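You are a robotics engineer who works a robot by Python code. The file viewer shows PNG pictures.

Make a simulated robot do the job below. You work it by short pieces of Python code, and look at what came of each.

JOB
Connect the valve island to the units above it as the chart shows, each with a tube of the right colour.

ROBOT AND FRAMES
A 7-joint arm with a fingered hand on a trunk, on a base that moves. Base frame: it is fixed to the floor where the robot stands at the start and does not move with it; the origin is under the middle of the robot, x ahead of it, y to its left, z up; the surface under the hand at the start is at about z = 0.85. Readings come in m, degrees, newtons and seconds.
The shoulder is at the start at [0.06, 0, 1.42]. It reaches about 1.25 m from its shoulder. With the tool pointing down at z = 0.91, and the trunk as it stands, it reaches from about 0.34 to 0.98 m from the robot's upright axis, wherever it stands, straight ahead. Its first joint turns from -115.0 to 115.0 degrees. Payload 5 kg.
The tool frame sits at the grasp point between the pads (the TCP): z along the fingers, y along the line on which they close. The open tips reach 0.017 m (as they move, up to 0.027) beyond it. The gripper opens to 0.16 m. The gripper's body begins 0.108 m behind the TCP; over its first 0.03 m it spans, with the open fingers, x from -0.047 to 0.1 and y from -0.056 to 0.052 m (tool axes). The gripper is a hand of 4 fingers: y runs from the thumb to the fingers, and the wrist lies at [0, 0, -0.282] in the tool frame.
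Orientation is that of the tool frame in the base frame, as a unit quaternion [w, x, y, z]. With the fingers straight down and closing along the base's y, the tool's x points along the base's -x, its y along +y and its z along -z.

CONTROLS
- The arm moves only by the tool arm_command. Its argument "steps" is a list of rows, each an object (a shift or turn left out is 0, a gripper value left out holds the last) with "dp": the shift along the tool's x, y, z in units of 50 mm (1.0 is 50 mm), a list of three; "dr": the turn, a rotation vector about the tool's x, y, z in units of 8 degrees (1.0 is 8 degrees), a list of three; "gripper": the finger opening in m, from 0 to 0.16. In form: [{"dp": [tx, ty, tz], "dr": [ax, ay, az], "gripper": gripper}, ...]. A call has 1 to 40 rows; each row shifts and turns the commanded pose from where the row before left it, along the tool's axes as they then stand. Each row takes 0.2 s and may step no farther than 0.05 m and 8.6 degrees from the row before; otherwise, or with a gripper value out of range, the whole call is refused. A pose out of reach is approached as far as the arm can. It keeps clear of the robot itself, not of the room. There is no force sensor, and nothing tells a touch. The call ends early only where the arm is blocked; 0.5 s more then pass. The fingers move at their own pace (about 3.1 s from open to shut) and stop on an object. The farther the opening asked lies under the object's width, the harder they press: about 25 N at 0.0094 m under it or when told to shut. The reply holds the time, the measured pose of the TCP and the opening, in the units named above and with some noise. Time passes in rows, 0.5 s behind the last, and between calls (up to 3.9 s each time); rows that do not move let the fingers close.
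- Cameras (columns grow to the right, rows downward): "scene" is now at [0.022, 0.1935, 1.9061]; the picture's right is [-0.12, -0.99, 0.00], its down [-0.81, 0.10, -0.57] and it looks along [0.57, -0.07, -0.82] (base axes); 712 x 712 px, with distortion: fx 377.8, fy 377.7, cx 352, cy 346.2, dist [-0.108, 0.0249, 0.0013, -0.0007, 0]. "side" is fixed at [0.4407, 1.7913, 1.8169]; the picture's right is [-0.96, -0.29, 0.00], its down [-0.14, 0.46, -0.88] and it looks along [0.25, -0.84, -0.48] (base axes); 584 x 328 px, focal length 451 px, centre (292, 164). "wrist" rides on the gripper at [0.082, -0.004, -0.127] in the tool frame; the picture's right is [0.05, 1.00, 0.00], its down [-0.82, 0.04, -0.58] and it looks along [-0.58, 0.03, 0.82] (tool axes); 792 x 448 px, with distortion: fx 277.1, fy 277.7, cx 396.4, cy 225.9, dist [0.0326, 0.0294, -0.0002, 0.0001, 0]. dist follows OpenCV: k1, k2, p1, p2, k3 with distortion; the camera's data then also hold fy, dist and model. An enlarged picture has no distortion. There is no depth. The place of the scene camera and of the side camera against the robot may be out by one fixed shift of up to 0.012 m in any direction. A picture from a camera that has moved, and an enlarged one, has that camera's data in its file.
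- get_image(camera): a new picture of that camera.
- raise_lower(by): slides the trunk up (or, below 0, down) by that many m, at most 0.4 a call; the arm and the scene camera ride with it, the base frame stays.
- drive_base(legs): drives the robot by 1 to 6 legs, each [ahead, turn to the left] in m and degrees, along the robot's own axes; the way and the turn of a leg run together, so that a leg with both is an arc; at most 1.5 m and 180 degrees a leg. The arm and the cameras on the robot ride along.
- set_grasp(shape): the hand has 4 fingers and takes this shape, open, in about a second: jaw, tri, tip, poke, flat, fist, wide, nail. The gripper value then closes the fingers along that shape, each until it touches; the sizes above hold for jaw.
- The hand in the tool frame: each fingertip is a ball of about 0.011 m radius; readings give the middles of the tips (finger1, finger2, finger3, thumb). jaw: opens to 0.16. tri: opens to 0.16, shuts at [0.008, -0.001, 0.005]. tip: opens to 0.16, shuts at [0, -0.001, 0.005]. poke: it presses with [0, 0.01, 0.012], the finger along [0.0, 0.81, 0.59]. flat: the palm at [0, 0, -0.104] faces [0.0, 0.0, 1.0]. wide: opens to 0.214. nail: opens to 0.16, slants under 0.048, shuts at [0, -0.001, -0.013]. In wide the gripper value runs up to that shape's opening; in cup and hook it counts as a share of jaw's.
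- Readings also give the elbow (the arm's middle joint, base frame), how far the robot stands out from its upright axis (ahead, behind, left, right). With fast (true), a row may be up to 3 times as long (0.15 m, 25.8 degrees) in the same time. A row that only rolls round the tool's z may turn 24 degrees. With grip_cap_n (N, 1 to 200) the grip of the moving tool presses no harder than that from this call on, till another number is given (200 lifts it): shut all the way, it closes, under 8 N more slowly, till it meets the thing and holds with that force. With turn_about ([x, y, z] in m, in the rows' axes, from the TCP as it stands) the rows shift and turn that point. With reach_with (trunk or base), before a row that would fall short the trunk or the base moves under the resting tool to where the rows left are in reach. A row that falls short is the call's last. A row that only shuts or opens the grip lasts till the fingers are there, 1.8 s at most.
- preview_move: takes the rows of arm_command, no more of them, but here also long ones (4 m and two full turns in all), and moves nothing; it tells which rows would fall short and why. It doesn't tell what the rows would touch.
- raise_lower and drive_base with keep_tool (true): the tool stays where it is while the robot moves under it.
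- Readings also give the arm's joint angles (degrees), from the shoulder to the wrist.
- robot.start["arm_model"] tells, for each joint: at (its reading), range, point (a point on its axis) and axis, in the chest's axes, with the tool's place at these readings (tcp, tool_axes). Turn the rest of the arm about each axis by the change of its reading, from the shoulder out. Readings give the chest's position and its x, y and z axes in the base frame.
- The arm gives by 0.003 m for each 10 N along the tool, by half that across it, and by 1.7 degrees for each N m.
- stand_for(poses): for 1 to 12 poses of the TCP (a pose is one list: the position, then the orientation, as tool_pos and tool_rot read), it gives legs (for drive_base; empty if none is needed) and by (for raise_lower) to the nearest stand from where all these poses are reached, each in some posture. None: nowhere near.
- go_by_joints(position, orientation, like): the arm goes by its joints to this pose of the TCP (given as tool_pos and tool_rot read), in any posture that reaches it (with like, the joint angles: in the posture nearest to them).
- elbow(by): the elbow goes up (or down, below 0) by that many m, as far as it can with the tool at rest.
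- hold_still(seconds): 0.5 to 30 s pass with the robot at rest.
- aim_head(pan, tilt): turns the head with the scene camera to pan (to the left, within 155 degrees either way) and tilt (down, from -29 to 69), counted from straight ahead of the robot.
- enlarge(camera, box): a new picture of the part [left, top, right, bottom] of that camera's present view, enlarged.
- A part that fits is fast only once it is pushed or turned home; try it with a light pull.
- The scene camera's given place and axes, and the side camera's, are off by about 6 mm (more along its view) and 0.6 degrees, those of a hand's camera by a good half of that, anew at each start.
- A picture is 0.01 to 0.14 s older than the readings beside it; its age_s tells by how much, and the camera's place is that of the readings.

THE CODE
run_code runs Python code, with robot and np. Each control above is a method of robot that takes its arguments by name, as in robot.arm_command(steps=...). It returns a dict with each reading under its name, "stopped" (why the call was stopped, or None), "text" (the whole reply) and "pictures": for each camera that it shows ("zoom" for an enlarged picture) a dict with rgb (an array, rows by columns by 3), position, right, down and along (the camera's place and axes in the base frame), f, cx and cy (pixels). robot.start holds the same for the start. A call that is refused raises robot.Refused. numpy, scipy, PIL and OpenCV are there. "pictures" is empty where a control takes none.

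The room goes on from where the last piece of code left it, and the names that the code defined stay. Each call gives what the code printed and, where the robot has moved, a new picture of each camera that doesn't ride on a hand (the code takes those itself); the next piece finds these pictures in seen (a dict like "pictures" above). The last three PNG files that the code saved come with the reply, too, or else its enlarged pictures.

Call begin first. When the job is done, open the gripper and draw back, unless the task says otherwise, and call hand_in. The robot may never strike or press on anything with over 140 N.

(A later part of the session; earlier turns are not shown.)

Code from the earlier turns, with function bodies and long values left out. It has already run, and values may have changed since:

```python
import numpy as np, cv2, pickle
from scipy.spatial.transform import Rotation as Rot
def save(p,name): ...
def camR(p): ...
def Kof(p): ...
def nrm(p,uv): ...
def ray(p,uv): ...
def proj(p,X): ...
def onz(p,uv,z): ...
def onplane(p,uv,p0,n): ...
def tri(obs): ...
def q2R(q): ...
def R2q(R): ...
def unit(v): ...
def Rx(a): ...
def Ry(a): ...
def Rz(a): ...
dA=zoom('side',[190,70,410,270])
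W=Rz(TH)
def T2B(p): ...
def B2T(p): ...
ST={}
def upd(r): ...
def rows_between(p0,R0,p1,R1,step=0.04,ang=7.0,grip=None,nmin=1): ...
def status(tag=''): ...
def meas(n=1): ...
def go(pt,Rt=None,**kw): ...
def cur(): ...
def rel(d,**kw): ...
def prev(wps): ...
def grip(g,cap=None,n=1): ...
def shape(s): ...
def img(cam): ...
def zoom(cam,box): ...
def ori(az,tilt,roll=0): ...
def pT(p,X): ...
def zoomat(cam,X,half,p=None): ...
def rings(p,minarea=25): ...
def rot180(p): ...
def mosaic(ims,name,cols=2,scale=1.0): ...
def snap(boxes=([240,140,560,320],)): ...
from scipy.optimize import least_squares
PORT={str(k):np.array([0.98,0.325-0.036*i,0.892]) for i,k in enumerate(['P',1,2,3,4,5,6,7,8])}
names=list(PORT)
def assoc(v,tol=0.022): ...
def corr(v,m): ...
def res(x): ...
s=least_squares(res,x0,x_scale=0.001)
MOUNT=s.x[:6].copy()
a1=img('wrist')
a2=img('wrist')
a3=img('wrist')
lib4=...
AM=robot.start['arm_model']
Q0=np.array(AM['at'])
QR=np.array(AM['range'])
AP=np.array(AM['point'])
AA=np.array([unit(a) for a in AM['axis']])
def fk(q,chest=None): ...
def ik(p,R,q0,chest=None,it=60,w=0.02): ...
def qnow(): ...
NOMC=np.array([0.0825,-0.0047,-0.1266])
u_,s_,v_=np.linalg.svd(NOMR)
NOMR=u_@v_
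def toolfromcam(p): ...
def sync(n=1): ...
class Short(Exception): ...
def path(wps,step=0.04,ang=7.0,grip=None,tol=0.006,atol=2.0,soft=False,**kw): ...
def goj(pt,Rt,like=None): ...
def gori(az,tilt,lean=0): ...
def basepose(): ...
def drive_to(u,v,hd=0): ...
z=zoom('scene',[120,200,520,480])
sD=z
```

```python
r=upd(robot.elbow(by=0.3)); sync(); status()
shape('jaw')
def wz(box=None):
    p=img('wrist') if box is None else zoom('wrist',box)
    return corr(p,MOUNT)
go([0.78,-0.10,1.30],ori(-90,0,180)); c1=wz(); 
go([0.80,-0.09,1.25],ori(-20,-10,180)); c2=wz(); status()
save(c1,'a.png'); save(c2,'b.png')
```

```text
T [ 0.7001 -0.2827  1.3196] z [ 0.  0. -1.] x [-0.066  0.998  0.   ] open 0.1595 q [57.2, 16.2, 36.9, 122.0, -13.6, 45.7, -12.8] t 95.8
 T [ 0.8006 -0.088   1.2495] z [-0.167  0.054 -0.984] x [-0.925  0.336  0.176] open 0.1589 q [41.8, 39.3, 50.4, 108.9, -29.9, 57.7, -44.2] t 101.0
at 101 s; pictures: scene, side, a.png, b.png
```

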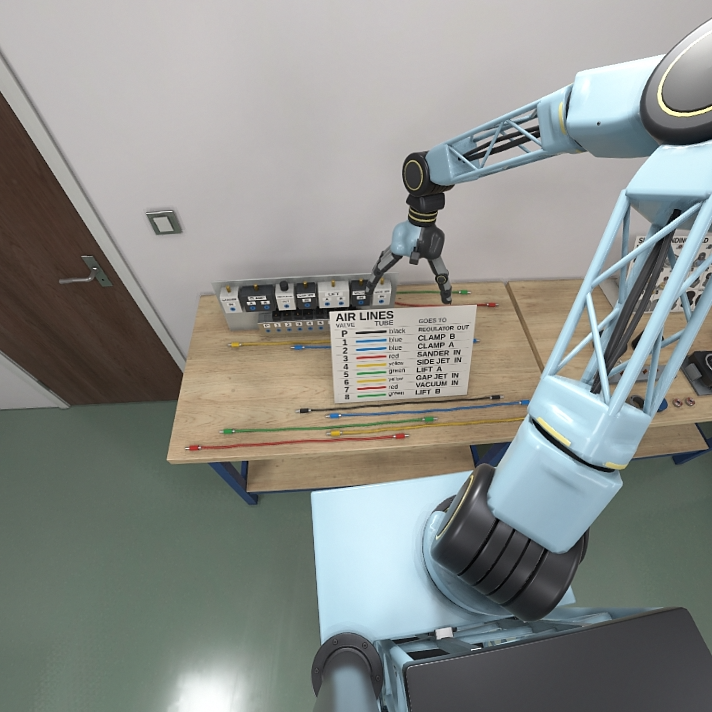

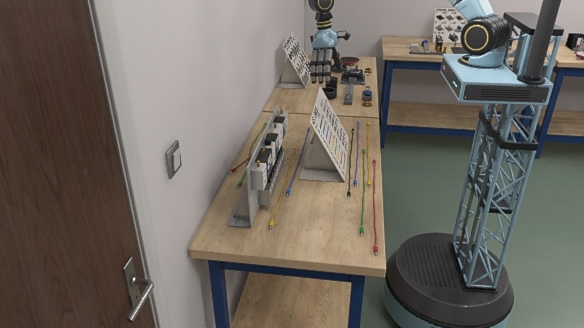

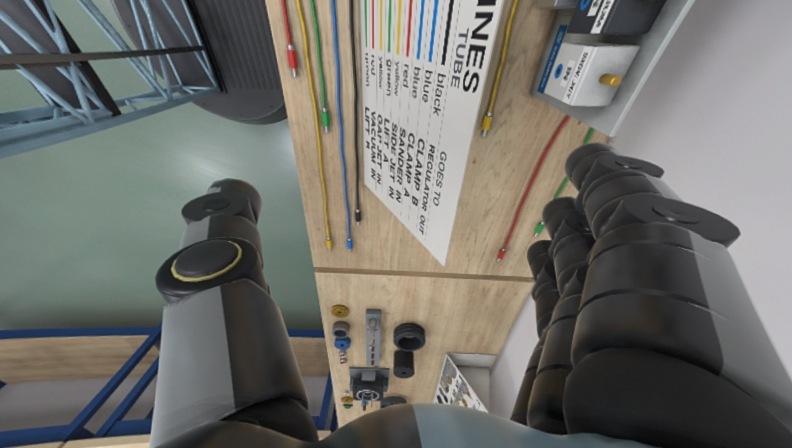

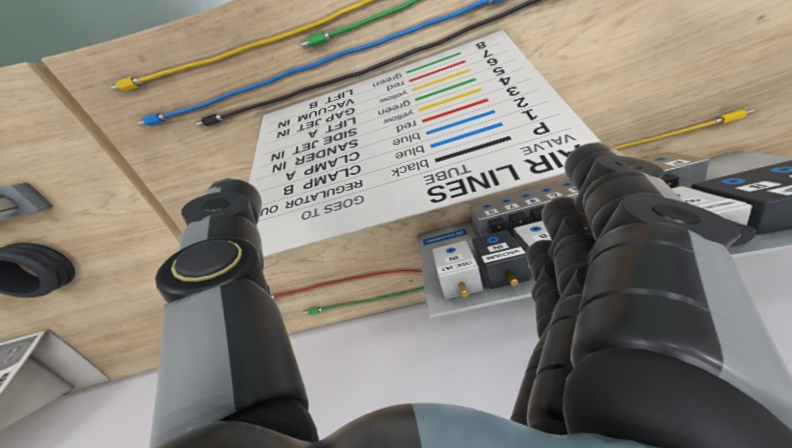

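```python
def triT(o):
    X,e=tri(o); return B2T(X),e
def onzT(p,uv,z): return B2T(onz(p,uv,z))
print('FR',triT([(c1,(365,184)),(c2,(263,114)),(sD,(612,452))]), triT([(c1,(365,184)),(c2,(263,114))]))
print('TR',triT([(c1,(444,265)),(sD,(630,297)),(dA,(325,27))]))
print('FL',onzT(c2,(503,29),0.852))
print('yel1R',triT([(c1,(329,243)),(c2,(125,83))]))
print('blackR',triT([(c1,(358,214)),(c2,(211,121))]))
print('green2R',triT([(c1,(540,229)),(c2,(315,310))]))
print('green1R',triT([(c1,(325,118)),(c2,(317,38))]))
for uv in [(444,265),(478,90),(483,5)]: print('top',onzT(c1,uv,1.112))
for uv in [(270,255),(420,213)]: print('top2',onzT(c2,uv,1.112))
for uv in [(315,268),(530,277),(315,274),(397,323)]: print('edge',onzT(c1,uv,0.85))
for uv in [(295,333),(425,304),(120,381),(45,57),(200,12)]: print('edge2',onzT(c2,uv,0.85))
for uv in [(74,270),(50,207)]: print('obj',onzT(c2,uv,0.86))
```

```text
FR (array([ 0.7073, -0.3064,  0.8576]), [0.0067, 0.0037, 0.009]) (array([ 0.7081, -0.3096,  0.8612]), [0.0031, 0.0031])
TR (array([ 0.8583, -0.303 ,  1.1166]), [0.0054, 0.0049, 0.005])
FL [0.7078 0.1096 0.852 ]
yel1R (array([ 0.5942, -0.5431,  0.7943]), [0.0012, 0.0012])
blackR (array([ 0.6842, -0.4381,  0.7948]), [0.0012, 0.0012])
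green2R (array([ 1.1418, -0.4103,  0.8603]), [0.0038, 0.0038])
green1R (array([ 0.6332, -0.1739,  0.8563]), [0.0013, 0.0013])
top [ 0.857  -0.3132  1.112 ]
top [ 0.8543 -0.0691  1.112 ]
top [ 0.8429 -0.0051  1.112 ]
top2 [ 0.8585 -0.2656  1.112 ]
top2 [ 0.8592 -0.0868  1.112 ]
edge [ 0.5625 -0.5922  0.85  ]
edge [ 1.1834 -0.5923  0.85  ]
edge [ 0.5597 -0.6164  0.85  ]
edge [ 0.8101 -0.836   0.85  ]
edge2 [ 1.1999 -0.4928  0.85  ]
edge2 [ 1.2101 -0.1467  0.85  ]
edge2 [ 1.2005 -0.9825  0.85  ]
edge2 [ 0.5561 -0.5774  0.85  ]
edge2 [ 0.5571 -0.329   0.85  ]
obj [ 0.8776 -0.8242  0.86  ]
obj [ 0.7513 -0.7563  0.86  ]
at 101 s; pictures: none, as the robot has not moved
```

```python
zt=np.array([-0.5,0,-0.866]); yt=np.array([0.866,0,-0.5]); RC=np.array([np.cross(yt,zt),unit(yt),unit(zt)]).T
u_,s_,v_=np.linalg.svd(RC); RC=u_@v_
G=np.array([0.8425,-0.097,1.083])
print(prev([(G-0.12*zt,RC),(G,RC),(G+[0,-0.28,0.005],RC)]))
go(G-0.12*zt,RC,grip=0.06); status()
go(G-0.065*zt,RC); upd(robot.hold_still(seconds=0.5)); status()
save(wz(),'a.png'); save(zoom('side',[270,40,390,160]),'b.png')
```

```text
every row is in reach
fingertips at the last pose, as now bent (base frame): [[0.959, -0.21, 1.038], [0.963, -0.24, 1.038], [0.968, -0.269, 1.038], [0.808, -0.262, 1.131]]
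 T [ 0.9023 -0.0984  1.1874] z [-0.504 -0.004 -0.864] x [-0.001  1.    -0.004] open 0.0603 q [17.8, 56.5, 25.6, 74.6, -18.6, 84.0, 13.1] t 103.8
 T [ 0.8744 -0.097   1.1412] z [-0.504 -0.004 -0.864] x [-0.001  1.    -0.004] open 0.0602 q [18.8, 57.6, 25.8, 80.2, -20.0, 78.0, 14.4] t 105.2
at 105 s; pictures: scene, side, a.png, b.png
```

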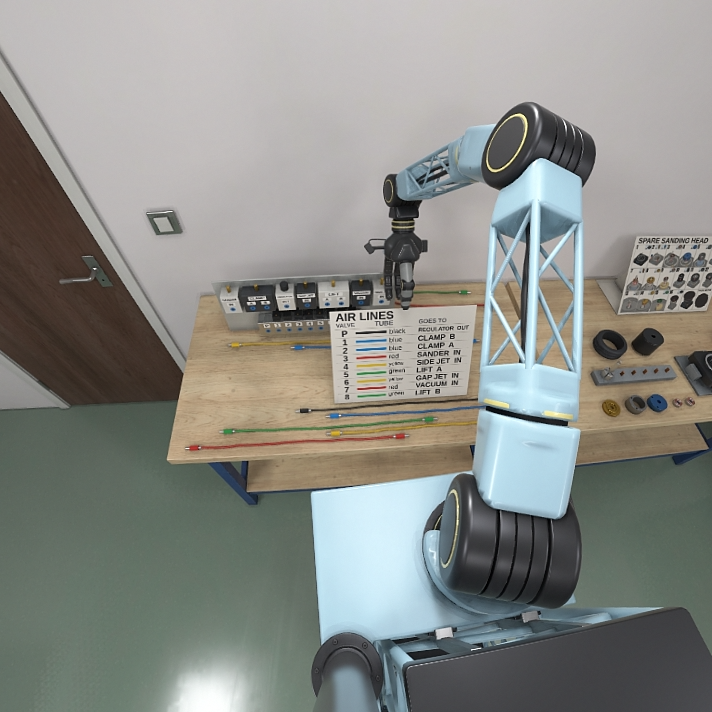

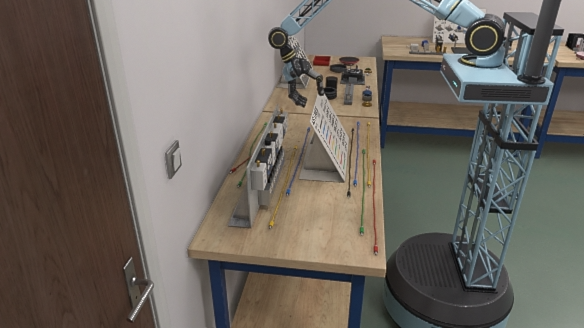

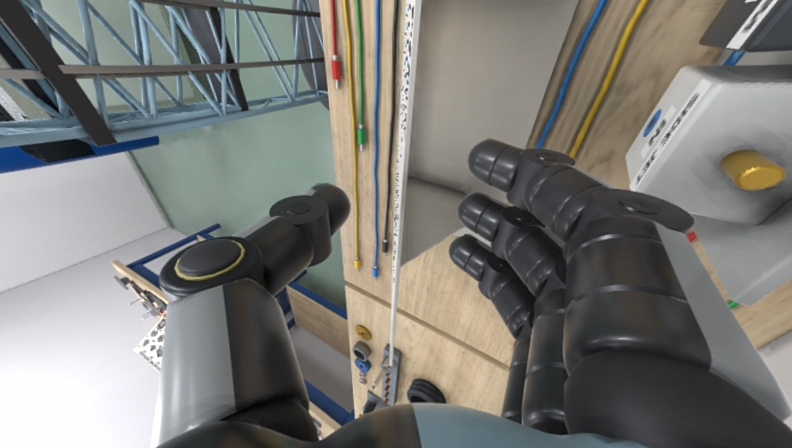

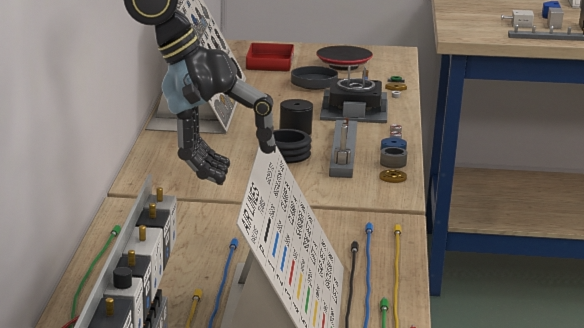

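```python
go(G,RC,grip=0.04,step=0.02)
r=grip(0.0,cap=15,n=2); print(r['opening'],r['fingertips']); status()
b0=zoom('side',[285,125,375,195]); s0=zoom('scene',[320,290,490,420])
rel([0,0,0.008],step=0.004,soft=True); upd(robot.hold_still(seconds=0.5)); status()
b1=zoom('side',[285,125,375,195]); s1=zoom('scene',[320,290,490,420])
mosaic([b0,b1],'a.png'); mosaic([s0,s1],'b.png'); save(wz(),'c.png')
```

```text
0.0 [[0.0299, 0.0086, 0.0067], [-0.0005, 0.0084, 0.0054], [-0.0294, 0.0095, 0.0071], [-0.0001, -0.0121, 0.0041]]
 T [ 0.8423 -0.0981  1.0814] z [-0.504 -0.004 -0.864] x [-0.001  1.    -0.004] open 0.0 q [18.9, 59.4, 24.2, 85.6, -20.9, 70.7, 15.3] t 109.0
 T [ 0.8426 -0.0966  1.0928] z [-0.499 -0.005 -0.867] x [-0.002  1.    -0.004] open 0.0 q [19.0, 58.5, 24.3, 86.0, -20.6, 71.0, 15.2] t 110.4
at 110 s; pictures: scene, side, a.png, b.png, c.png
```

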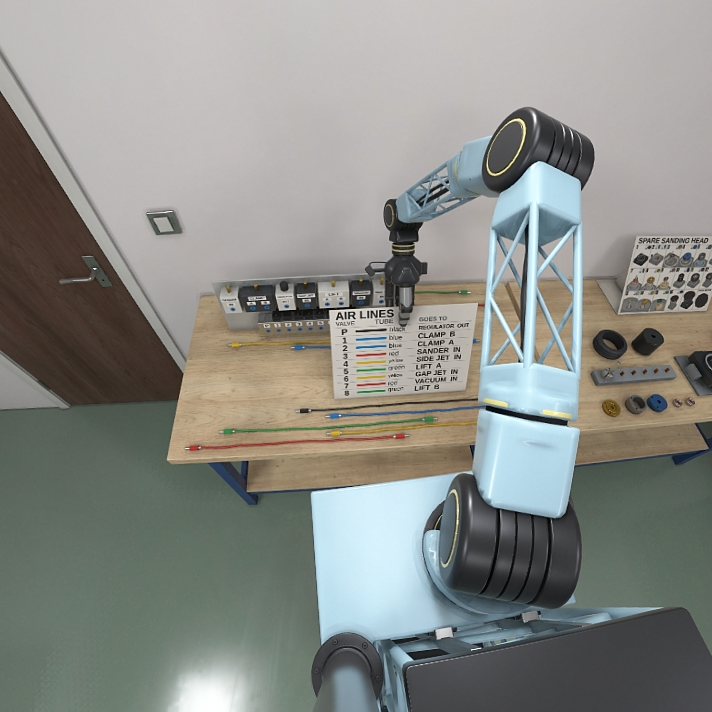

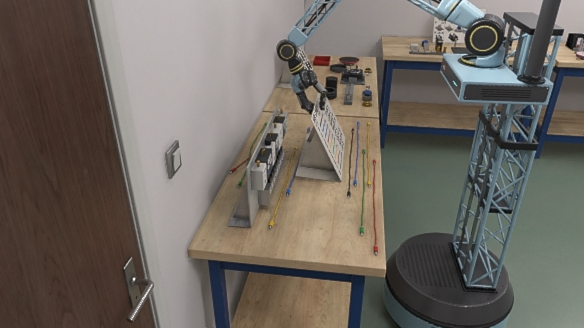

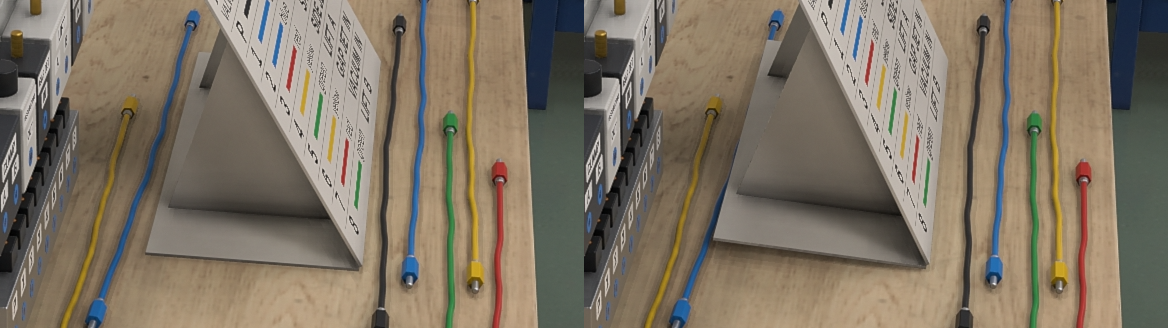

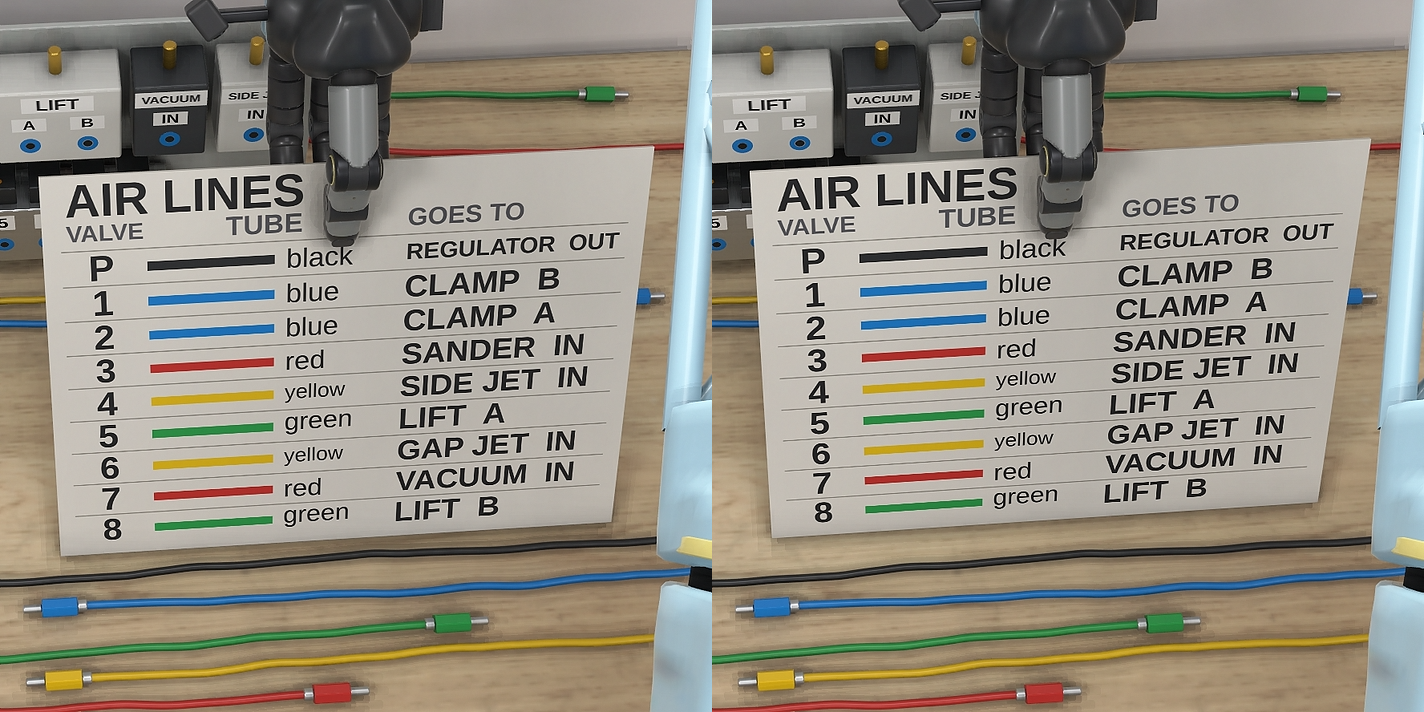

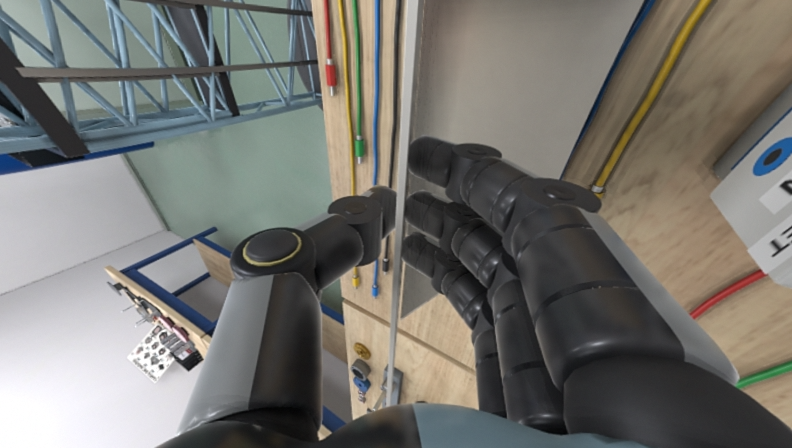

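```python
grip(0.0,cap=30)
rel([-0.008,-0.06,-0.002],step=0.006,soft=True); status()
s1=zoom('scene',[320,270,560,450]); b1=zoom('side',[285,105,375,195])
mosaic([s1,b1],'a.png')
```

```text
T [ 0.835  -0.1582  1.0905] z [-0.499 -0.002 -0.867] x [-0.     1.    -0.002] open 0.0 q [23.3, 58.0, 23.6, 86.8, -22.3, 70.9, 11.6] t 113.7
at 114 s; pictures: scene, side, a.png
```

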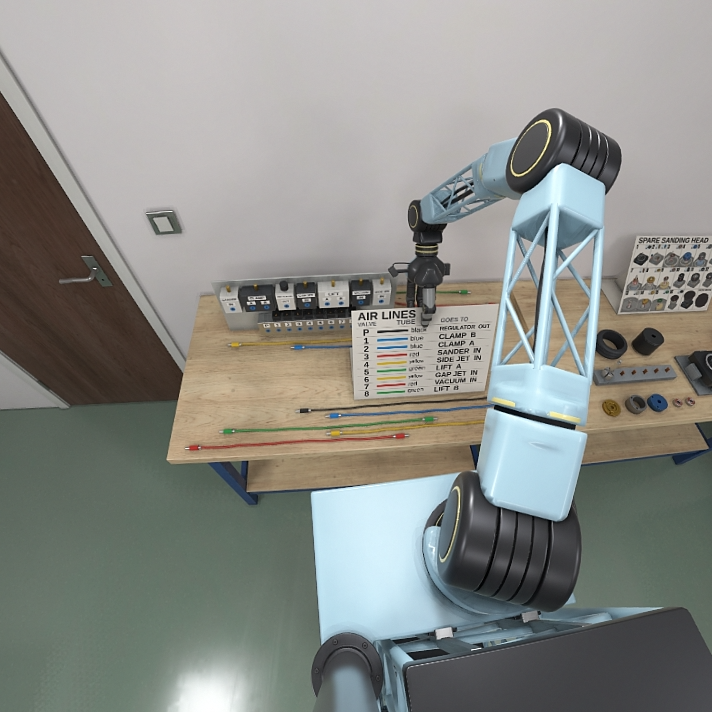

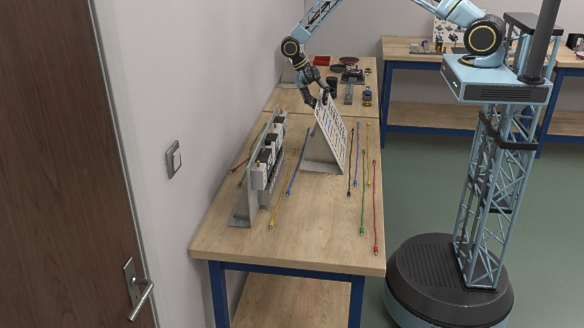

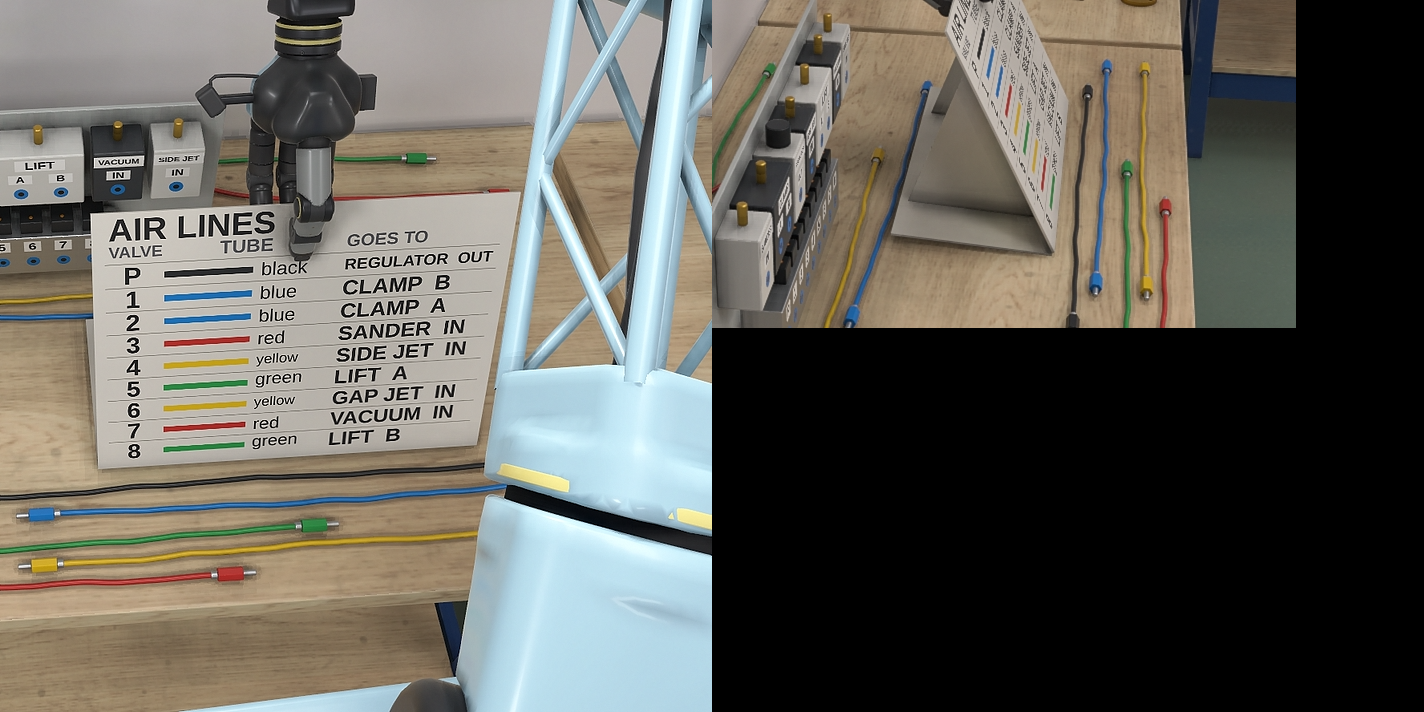

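```python
rel([-0.004,-0.21,0.0],step=0.008,soft=True); upd(robot.hold_still(seconds=0.5)); status()
s1=zoom('scene',[380,260,600,450]); b1=zoom('side',[285,95,375,175])
save(s1,'a.png'); save(b1,'b.png'); save(wz(),'c.png')
```

```text
T [ 0.8316 -0.3691  1.089 ] z [-0.5   -0.003 -0.866] x [-0.001  1.    -0.003] open 0.0 q [35.0, 61.1, 19.7, 77.9, -27.1, 75.2, -3.3] t 120.0
at 120 s; pictures: scene, side, a.png, b.png, c.png
```

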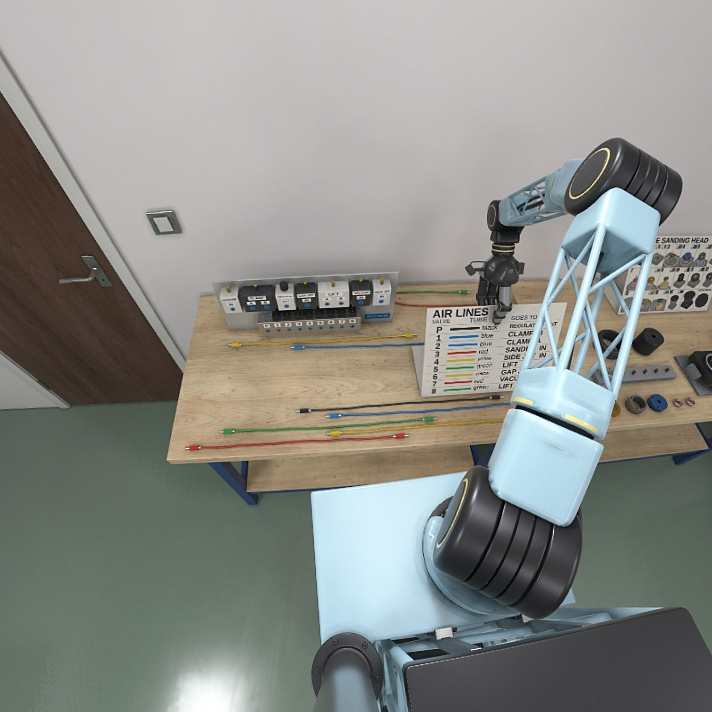

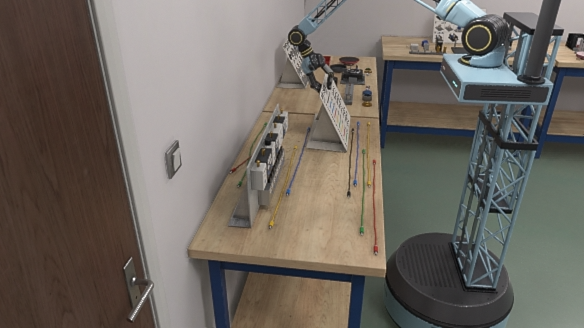

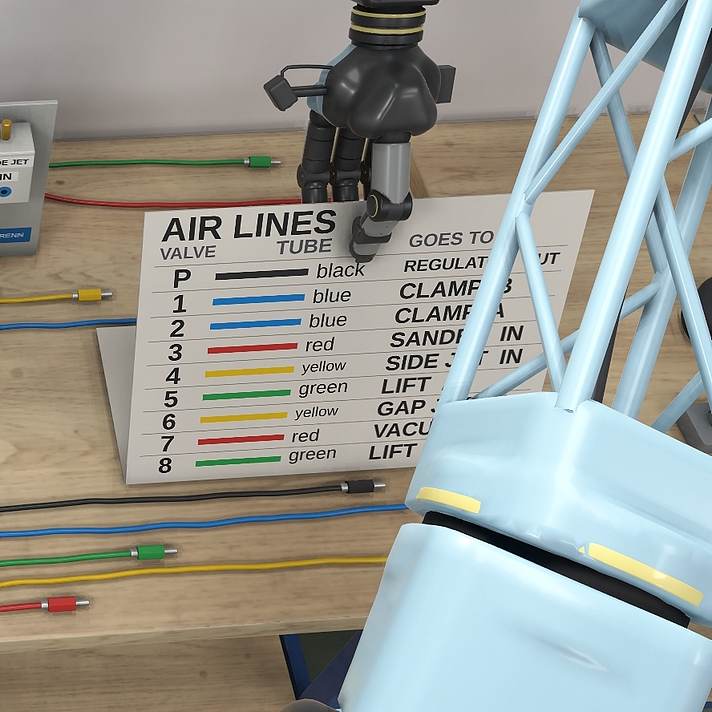

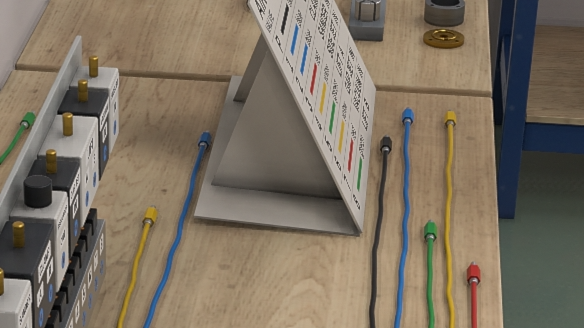

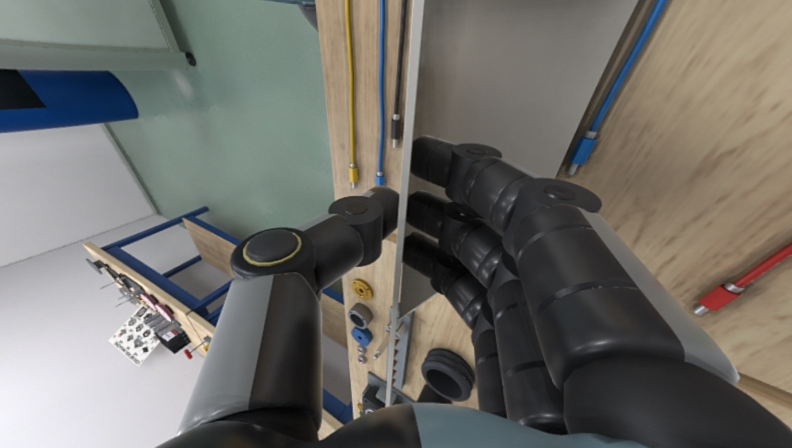

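```python
p,_=cur(); go([0.8405,p[1],1.0825],None,step=0.002,soft=True); status()
grip(0.02,n=1); grip(0.05,n=1)
p,_=cur(); go(p-0.12*zt,RC,step=0.02); status()
shape('tip')
go([0.80,-0.05,1.28],ori(-60,0,180),grip=0.16)
s1=zoom('scene',[380,260,600,450]); b1=zoom('side',[285,95,375,175])
save(s1,'a.png'); save(b1,'b.png')
```

```text
T [ 0.8417 -0.3695  1.0839] z [-0.503 -0.003 -0.865] x [-0.001  1.    -0.003] open 0.0 q [34.4, 62.4, 19.6, 75.7, -27.0, 76.1, -3.6] t 121.5
 T [ 0.9038 -0.3676  1.1873] z [-0.502 -0.004 -0.865] x [-0.001  1.    -0.004] open 0.0501 q [31.9, 61.0, 21.1, 63.2, -25.3, 89.2, -6.1] t 125.6
at 129 s; pictures: scene, side, a.png, b.png
```

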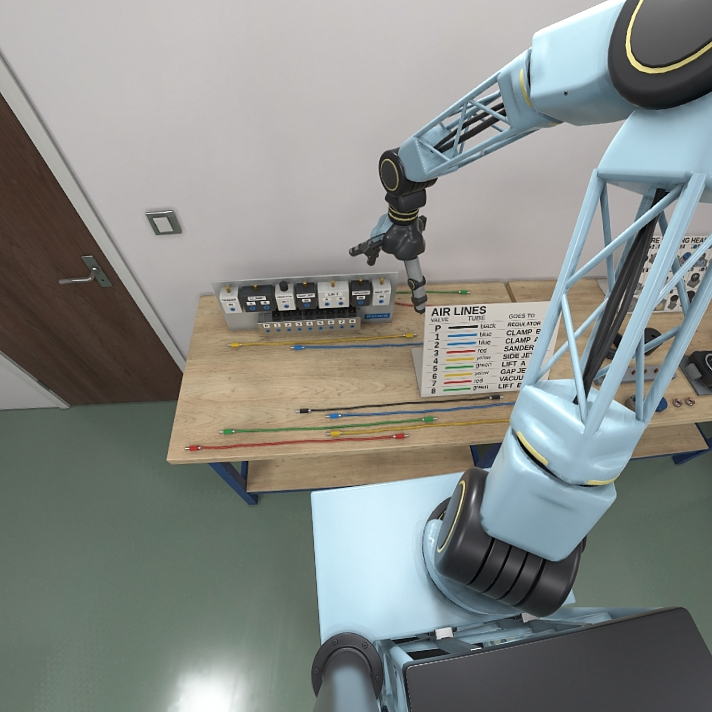

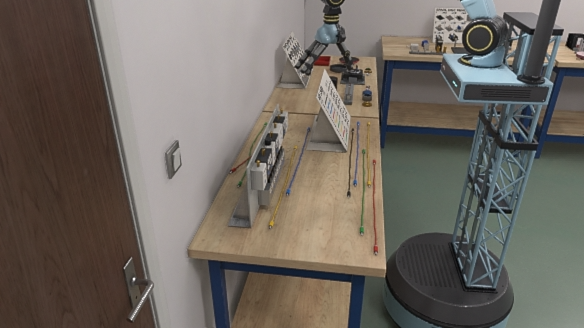

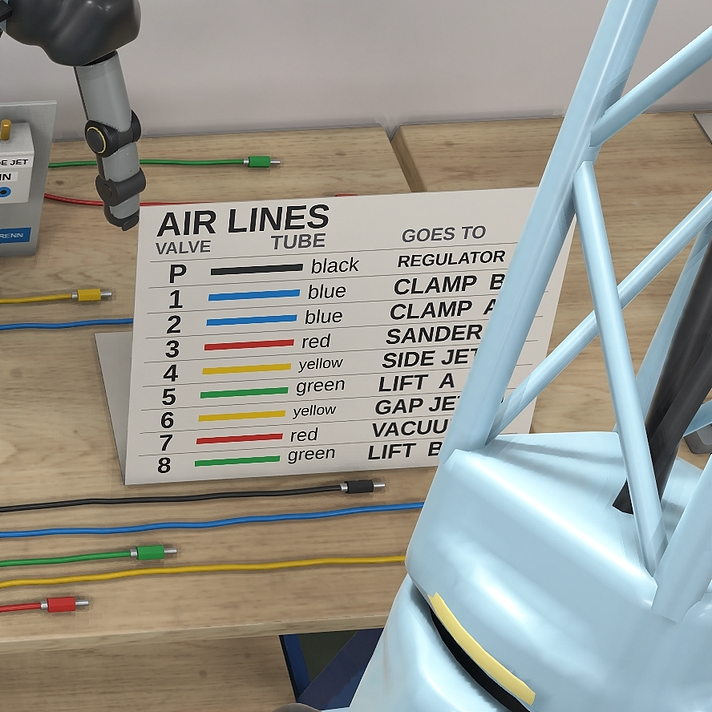

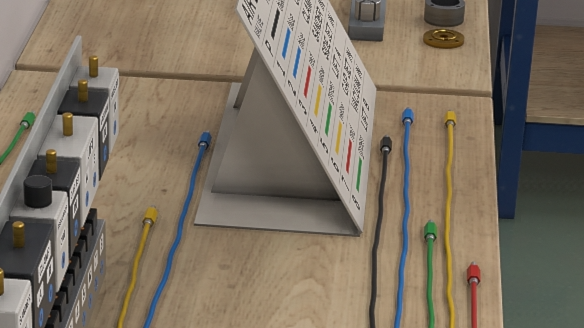

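```python
views=[]
def snap(boxes=([240,100,560,300],)):
    upd(robot.hold_still(seconds=0.5)); out=[]
    for b in boxes:
        z=zoom('wrist',b); z['tp']=ST['p'].copy(); z['tR']=ST['R'].copy(); views.append(z); out.append(z)
    return out
ims=[]
go([0.78,0.20,1.15],ori(0,10,180)); ims+=snap(([240,140,560,320],))
go([0.82,0.18,1.02],ori(0,20,180)); ims+=snap(([240,140,560,320],))
go([0.80,0.25,1.20],ori(-60,0,180))
R=gori(0,60,0); p=np.array([0.84,0.2,1.15])
q,e=ik(p,R,[-10,60,0,100,20,-42,56]); print(q,e)
goj(p,R,like=q); status()
go([0.86,0.2,1.02],gori(0,65,0)); ims+=snap(([220,20,570,230],)); status()
go([0.88,0.15,0.96],gori(0,60,25)); ims+=snap(([220,20,570,230],)); status()
mosaic(ims,'a.png')
```

```text
[-21.5878  46.3602  15.3055 129.6607  40.996  -62.856   76.6203] 3.2377779559097077e-16
 T [0.8396 0.1996 1.1499] z [ 0.865  0.008 -0.502] x [ 0.502 -0.001  0.865] open 0.1592 q [-21.0, 46.5, 15.6, 129.7, 40.3, -62.8, 76.7] t 141.6
 T [0.8571 0.2004 1.018 ] z [ 0.903 -0.004 -0.429] x [0.429 0.002 0.903] open 0.1592 q [-23.7, 65.4, 11.7, 120.1, 34.3, -74.7, 83.2] t 144.1
 T [0.8793 0.1511 0.96  ] z [ 0.868 -0.207 -0.452] x [0.497 0.365 0.787] open 0.1592 q [-28.3, 70.7, 5.5, 112.1, 47.2, -68.8, 60.2] t 145.9
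at 146 s; pictures: scene, side, a.png
```

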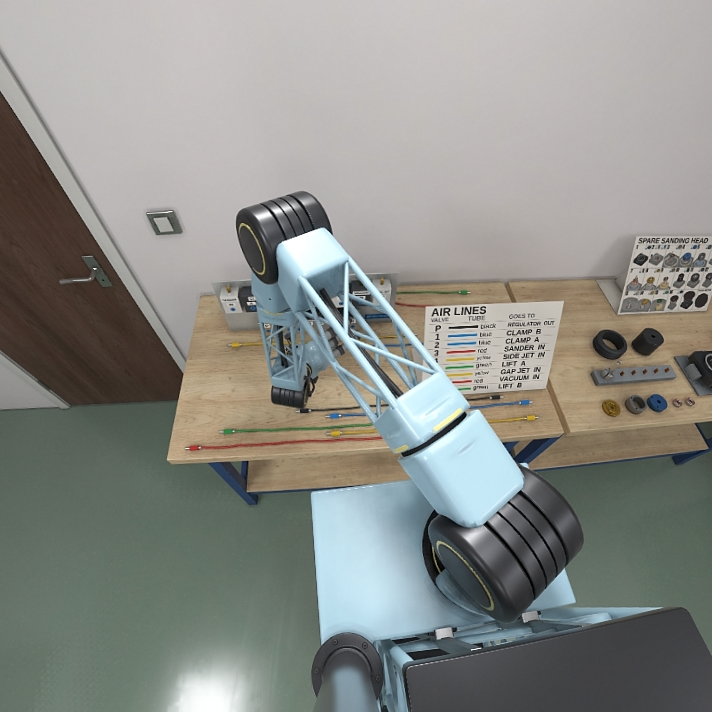

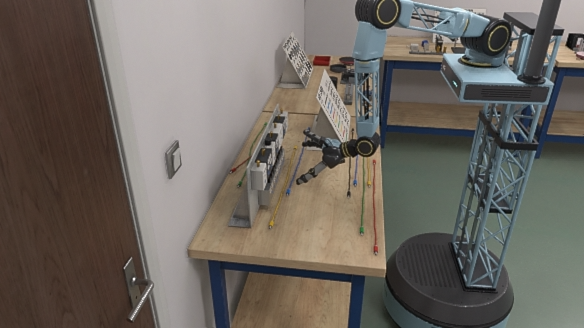

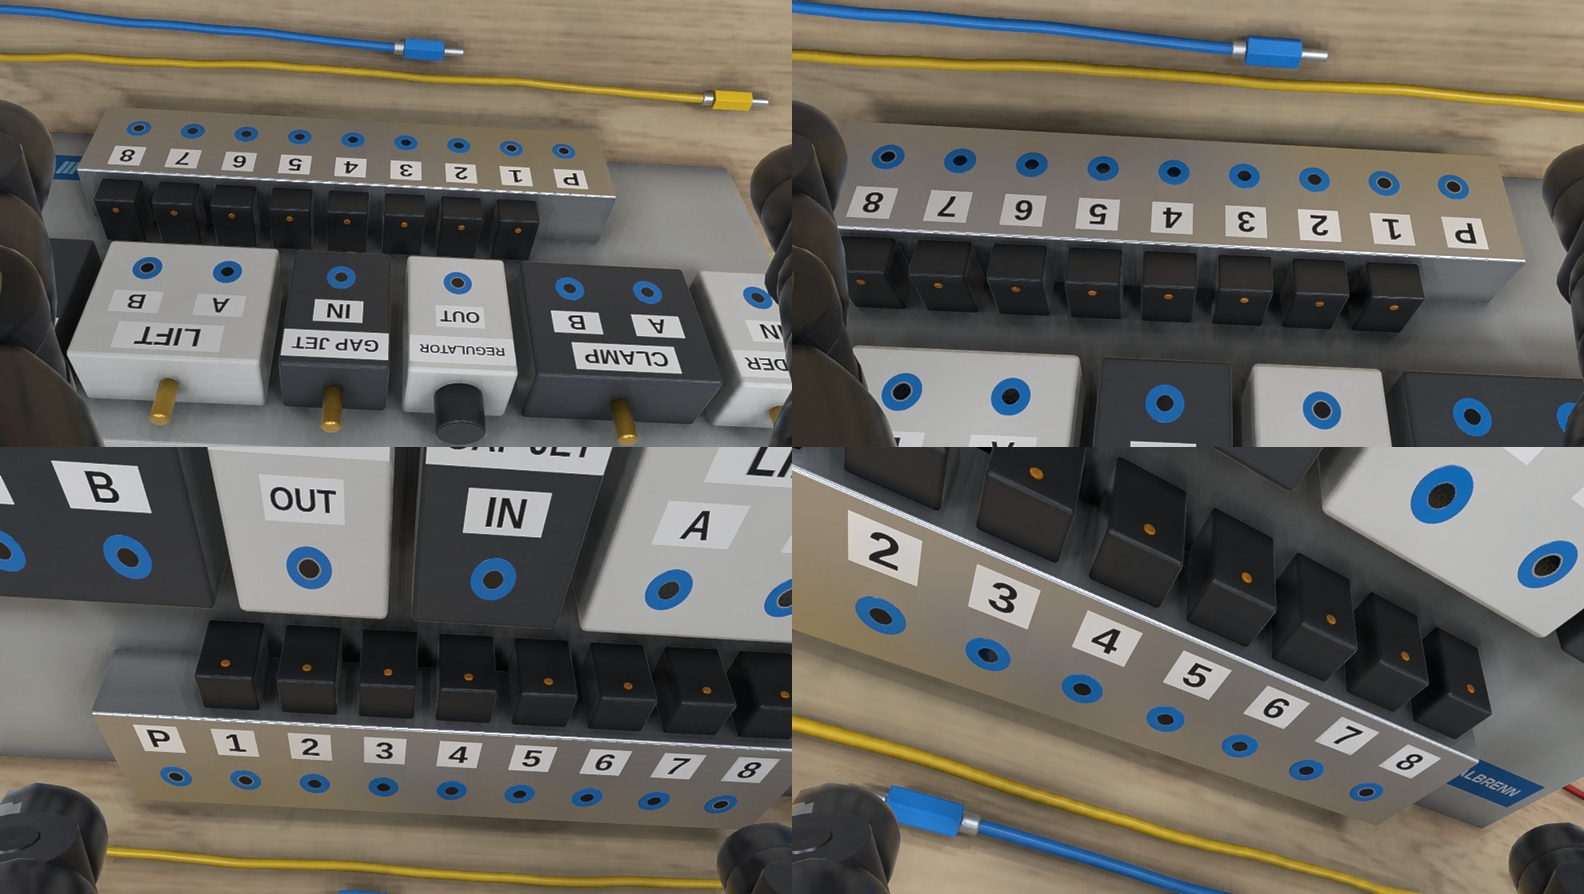

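```python
ims=[]
B=([220,20,570,230],)
go([0.86,0.03,1.02],gori(0,65,10),grip=0.16); ims+=snap(B)
go([0.86,0.36,1.03],gori(0,65,0)); ims+=snap(B)
go([0.84,0.15,1.00],gori(30,65,10)); ims+=snap(B)
go([0.86,0.25,1.00],gori(-30,60,10)); ims+=snap(B)
go([0.90,0.30,0.93],gori(0,50,20),grip=0.06); ims+=snap(B)
go([0.90,0.08,0.93],gori(0,50,20)); ims+=snap(B)
status()
mosaic(ims,'a.png',scale=0.8)
def assoc(v):
    out=[]; q=corr(v,MOUNT)
    for a in rings(v):
        d=[np.linalg.norm(pT(q,PORT[k])-a[:2]) for k in names]
        if min(d)<0.6*a[2]+6: out.append((names[int(np.argmin(d))],np.array(a[:2]),a[2]))
    return out
obs=[(v,assoc(v)) for v in views]; print([len(o) for v,o in obs])
nv=len(obs)
def res(x):
    m=x[:6]; Ps=x[6:60].reshape(-1,3); dv=x[60:].reshape(-1,6); r=[]
    for (v,o),d in zip(obs,dv):
        q=corr(v,m+d)
        if o: r+=list(((pT(q,[Ps[names.index(k)] for k,_,_ in o])).reshape(-1,2)-np.array([uv for _,uv,_ in o])).ravel()/0.3)
    return np.r_[r,m[:3]/0.004,m[3:]/0.006,(dv[:,:3]/0.0005).ravel(),(dv[:,3:]/0.001).ravel()]
x0=np.r_[MOUNT,np.array([PORT[k] for k in names]).ravel(),np.zeros(6*nv)]
s=least_squares(res,x0,x_scale=0.001); n=sum(2*len(o) for v,o in obs); print(0.3*np.sqrt(np.mean(s.fun[:n]**2))); print(s.x[:3],np.degrees(s.x[3:6]))
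for k,p in zip(names,s.x[6:60].reshape(-1,3)): print(k,p)
print(s.x[60:].reshape(-1,6)*[1000,1000,1000,57.3,57.3,57.3])
```

```text
T [0.9007 0.076  0.9307] z [ 0.765 -0.219 -0.605] x [0.644 0.262 0.719] open 0.0609 q [-16.2, 69.7, 8.0, 112.5, 41.0, -59.1, 59.0] t 160.6
[16, 14, 13, 9, 9, 9, 10, 11, 6, 5]
0.171702673632909
[-0.0036 -0.001  -0.0009] [-0.2479 -0.3091 -0.1008]
P [0.978  0.3178 0.8943]
1 [0.9779 0.2818 0.8944]
2 [0.9777 0.2458 0.8944]
3 [0.9775 0.2098 0.8945]
4 [0.9774 0.1738 0.8945]
5 [0.9772 0.1378 0.8946]
6 [0.977  0.1019 0.8948]
7 [0.9768 0.066  0.8949]
8 [0.9766 0.0302 0.8951]
SAN [0.9777 0.4084 1.015 ]
CA [0.978  0.3457 1.0146]
CB [0.9777 0.3016 1.0146]
REG [0.9779 0.2388 1.0144]
GAP [0.9775 0.1738 1.0142]
LA [0.977  0.1109 1.0146]
LB [0.9768 0.067  1.0146]
VAC [-7.1857  2.326   6.3956]
SIDE [-10.4466   6.931    8.5495]
[[ 0.2281 -0.2093  0.1035  0.0318  0.0002 -0.0054]
 [-0.3686  0.3219 -0.731  -0.0062 -0.0239 -0.0096]
 [-0.3955 -0.1279  0.3629 -0.0159  0.0057  0.0011]
 [ 0.3357 -0.2073  0.5315  0.0219  0.0155  0.0464]
 [-0.4305  0.1288 -0.292  -0.0203 -0.0546  0.0336]
 [ 0.3946 -0.1088 -0.514  -0.0182  0.0702 -0.0457]
 [ 0.1288  0.2601  1.0407 -0.0003  0.0097 -0.0287]
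 [ 0.3835  0.2629 -0.6239 -0.0118 -0.0358  0.0135]
 [-0.3509 -0.0982 -0.1754  0.0069 -0.0005 -0.0099]
 [ 0.0184 -0.2382  0.2842  0.0054  0.0048  0.002 ]]
at 161 s; pictures: scene, side, a.png
```

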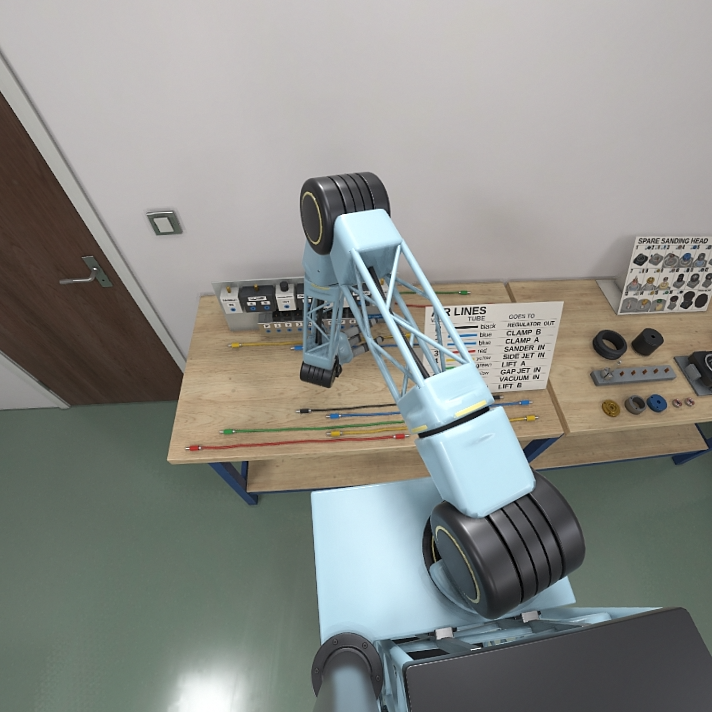

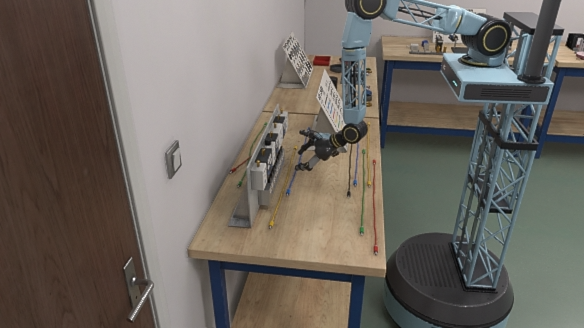

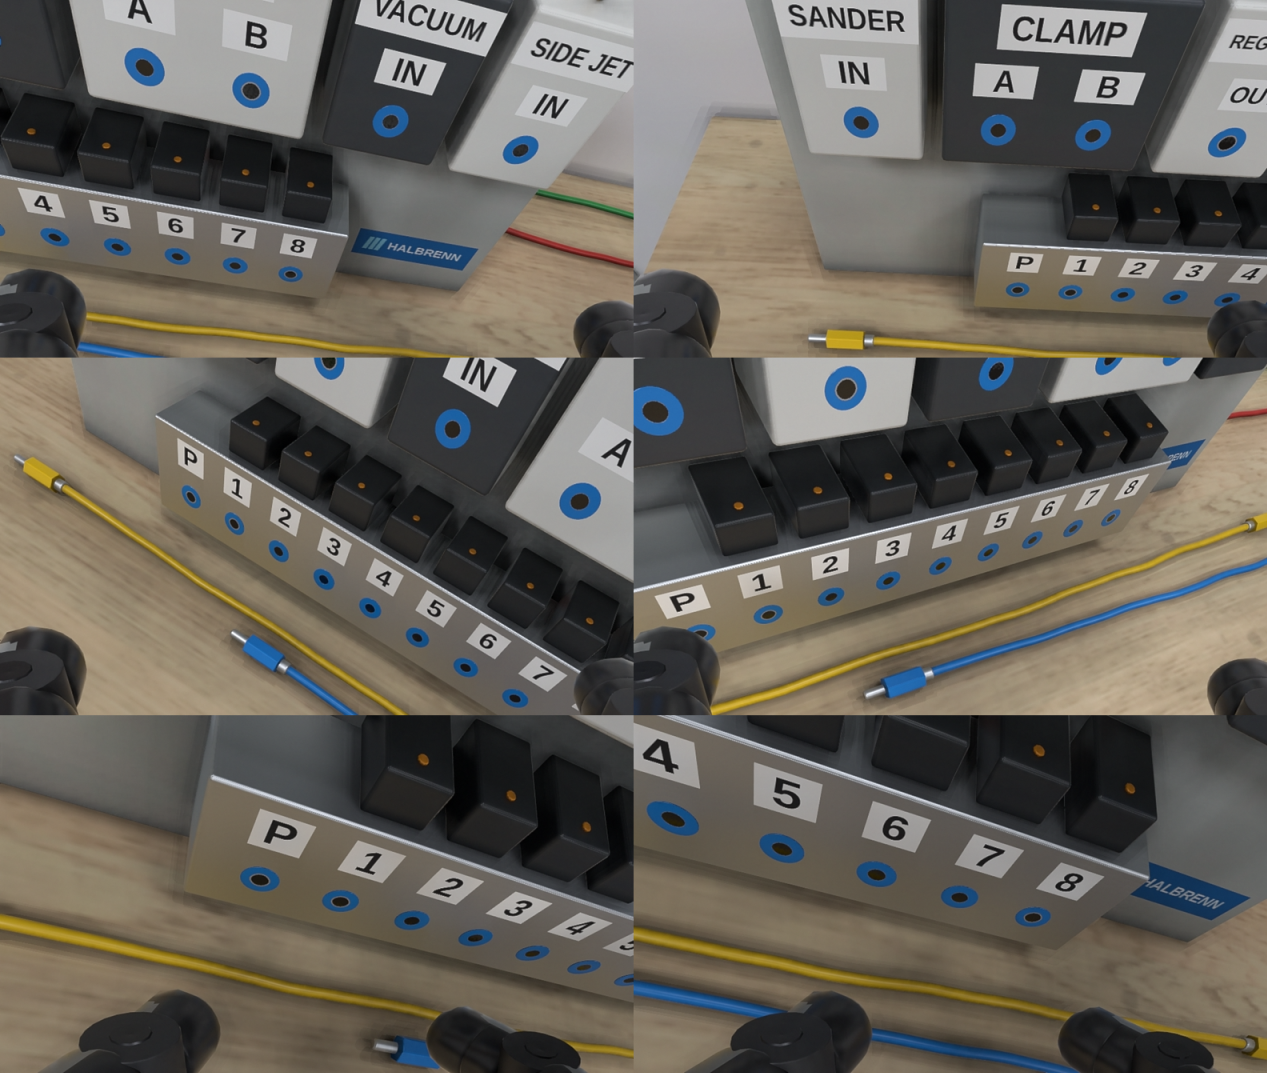

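```python
UP=['SAN','CA','CB','REG','GAP','LA','LB','VAC','SIDE']; LO=['P']+[str(i) for i in range(1,9)]
def mk(y):
    u0,k,v0,z0,dz=y[:5]; vs=[v0+0.036*(4-i) for i in range(9)]+list(y[5:14])
    return np.array([[u0+k*(v-0.174),v,z0+(dz if i>8 else 0)] for i,v in enumerate(vs)])
def res2(x): return res(np.r_[x[:6],mk(x[6:20]).ravel(),x[20:]])
x0=np.r_[s.x[:6],0.9774,0.004,0.1738,0.8945,0.12,[PORT[k][1] for k in UP],np.zeros(6*nv)]
s2=least_squares(res2,x0,x_scale=0.001); print(0.3*np.sqrt(np.mean(s2.fun[:n]**2)),s2.x[:3],np.degrees(s2.x[3:6]),s2.x[6:20])
MOUNT=s2.x[:6].copy()
for k,p in zip(names,mk(s2.x[6:20])): PORT[k]=p
YAW=-np.degrees(s2.x[7]); print(YAW)
print('ring dia',[round(a*((T2B(PORT[k])-v['position'])@v['along'])/v['f'],4) for v,o in obs[1:2] for k,_,a in o])
go([0.82,0.2,1.05],gori(0,45,10),grip=0.04)
print(prev([([0.72,0.35,1.05],gori(45,44,3)),([0.637,0.43,0.95],gori(90,44,3)),([0.637,0.43,0.86],gori(90,44,3))]))
path([([0.72,0.35,1.05],gori(45,44,3)),([0.637,0.42,0.93],gori(90,44,3))]); upd(robot.hold_still(seconds=0.5)); status()
g1=wz([300,100,500,300]); save(g1,'a.png'); save(wz(),'b.png')
```

```text
0.20490118888510553 [-0.0035 -0.001  -0.0008] [-0.2387 -0.3339 -0.1202] [ 0.9776  0.0027  0.1738  0.8944  0.12    0.4087  0.3457  0.3017  0.2388  0.1739  0.1108  0.0668  0.0038 -0.0611]
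-0.15463621064240746
ring dia [np.float64(0.0188), np.float64(0.0165), np.float64(0.0168), np.float64(0.0166), np.float64(0.0174), np.float64(0.0165), np.float64(0.0161), np.float64(0.016), np.float64(0.016), np.float64(0.0158), np.float64(0.0159), np.float64(0.0161), np.float64(0.0164), np.float64(0.0167)]
every row is in reach
fingertips at the last pose, as now bent (base frame): [[0.682, 0.55, 0.895], [0.597, 0.527, 0.858], [0.695, 0.506, 0.856], [0.535, 0.517, 0.856]]
 T [0.6361 0.4202 0.9279] z [ 0.041  0.695 -0.718] x [-0.035  0.719  0.694] open 0.041 q [-8.9, 71.8, 28.6, 115.5, -32.3, -26.1, 47.7] t 166.6
at 167 s; pictures: scene, side, a.png, b.png
```

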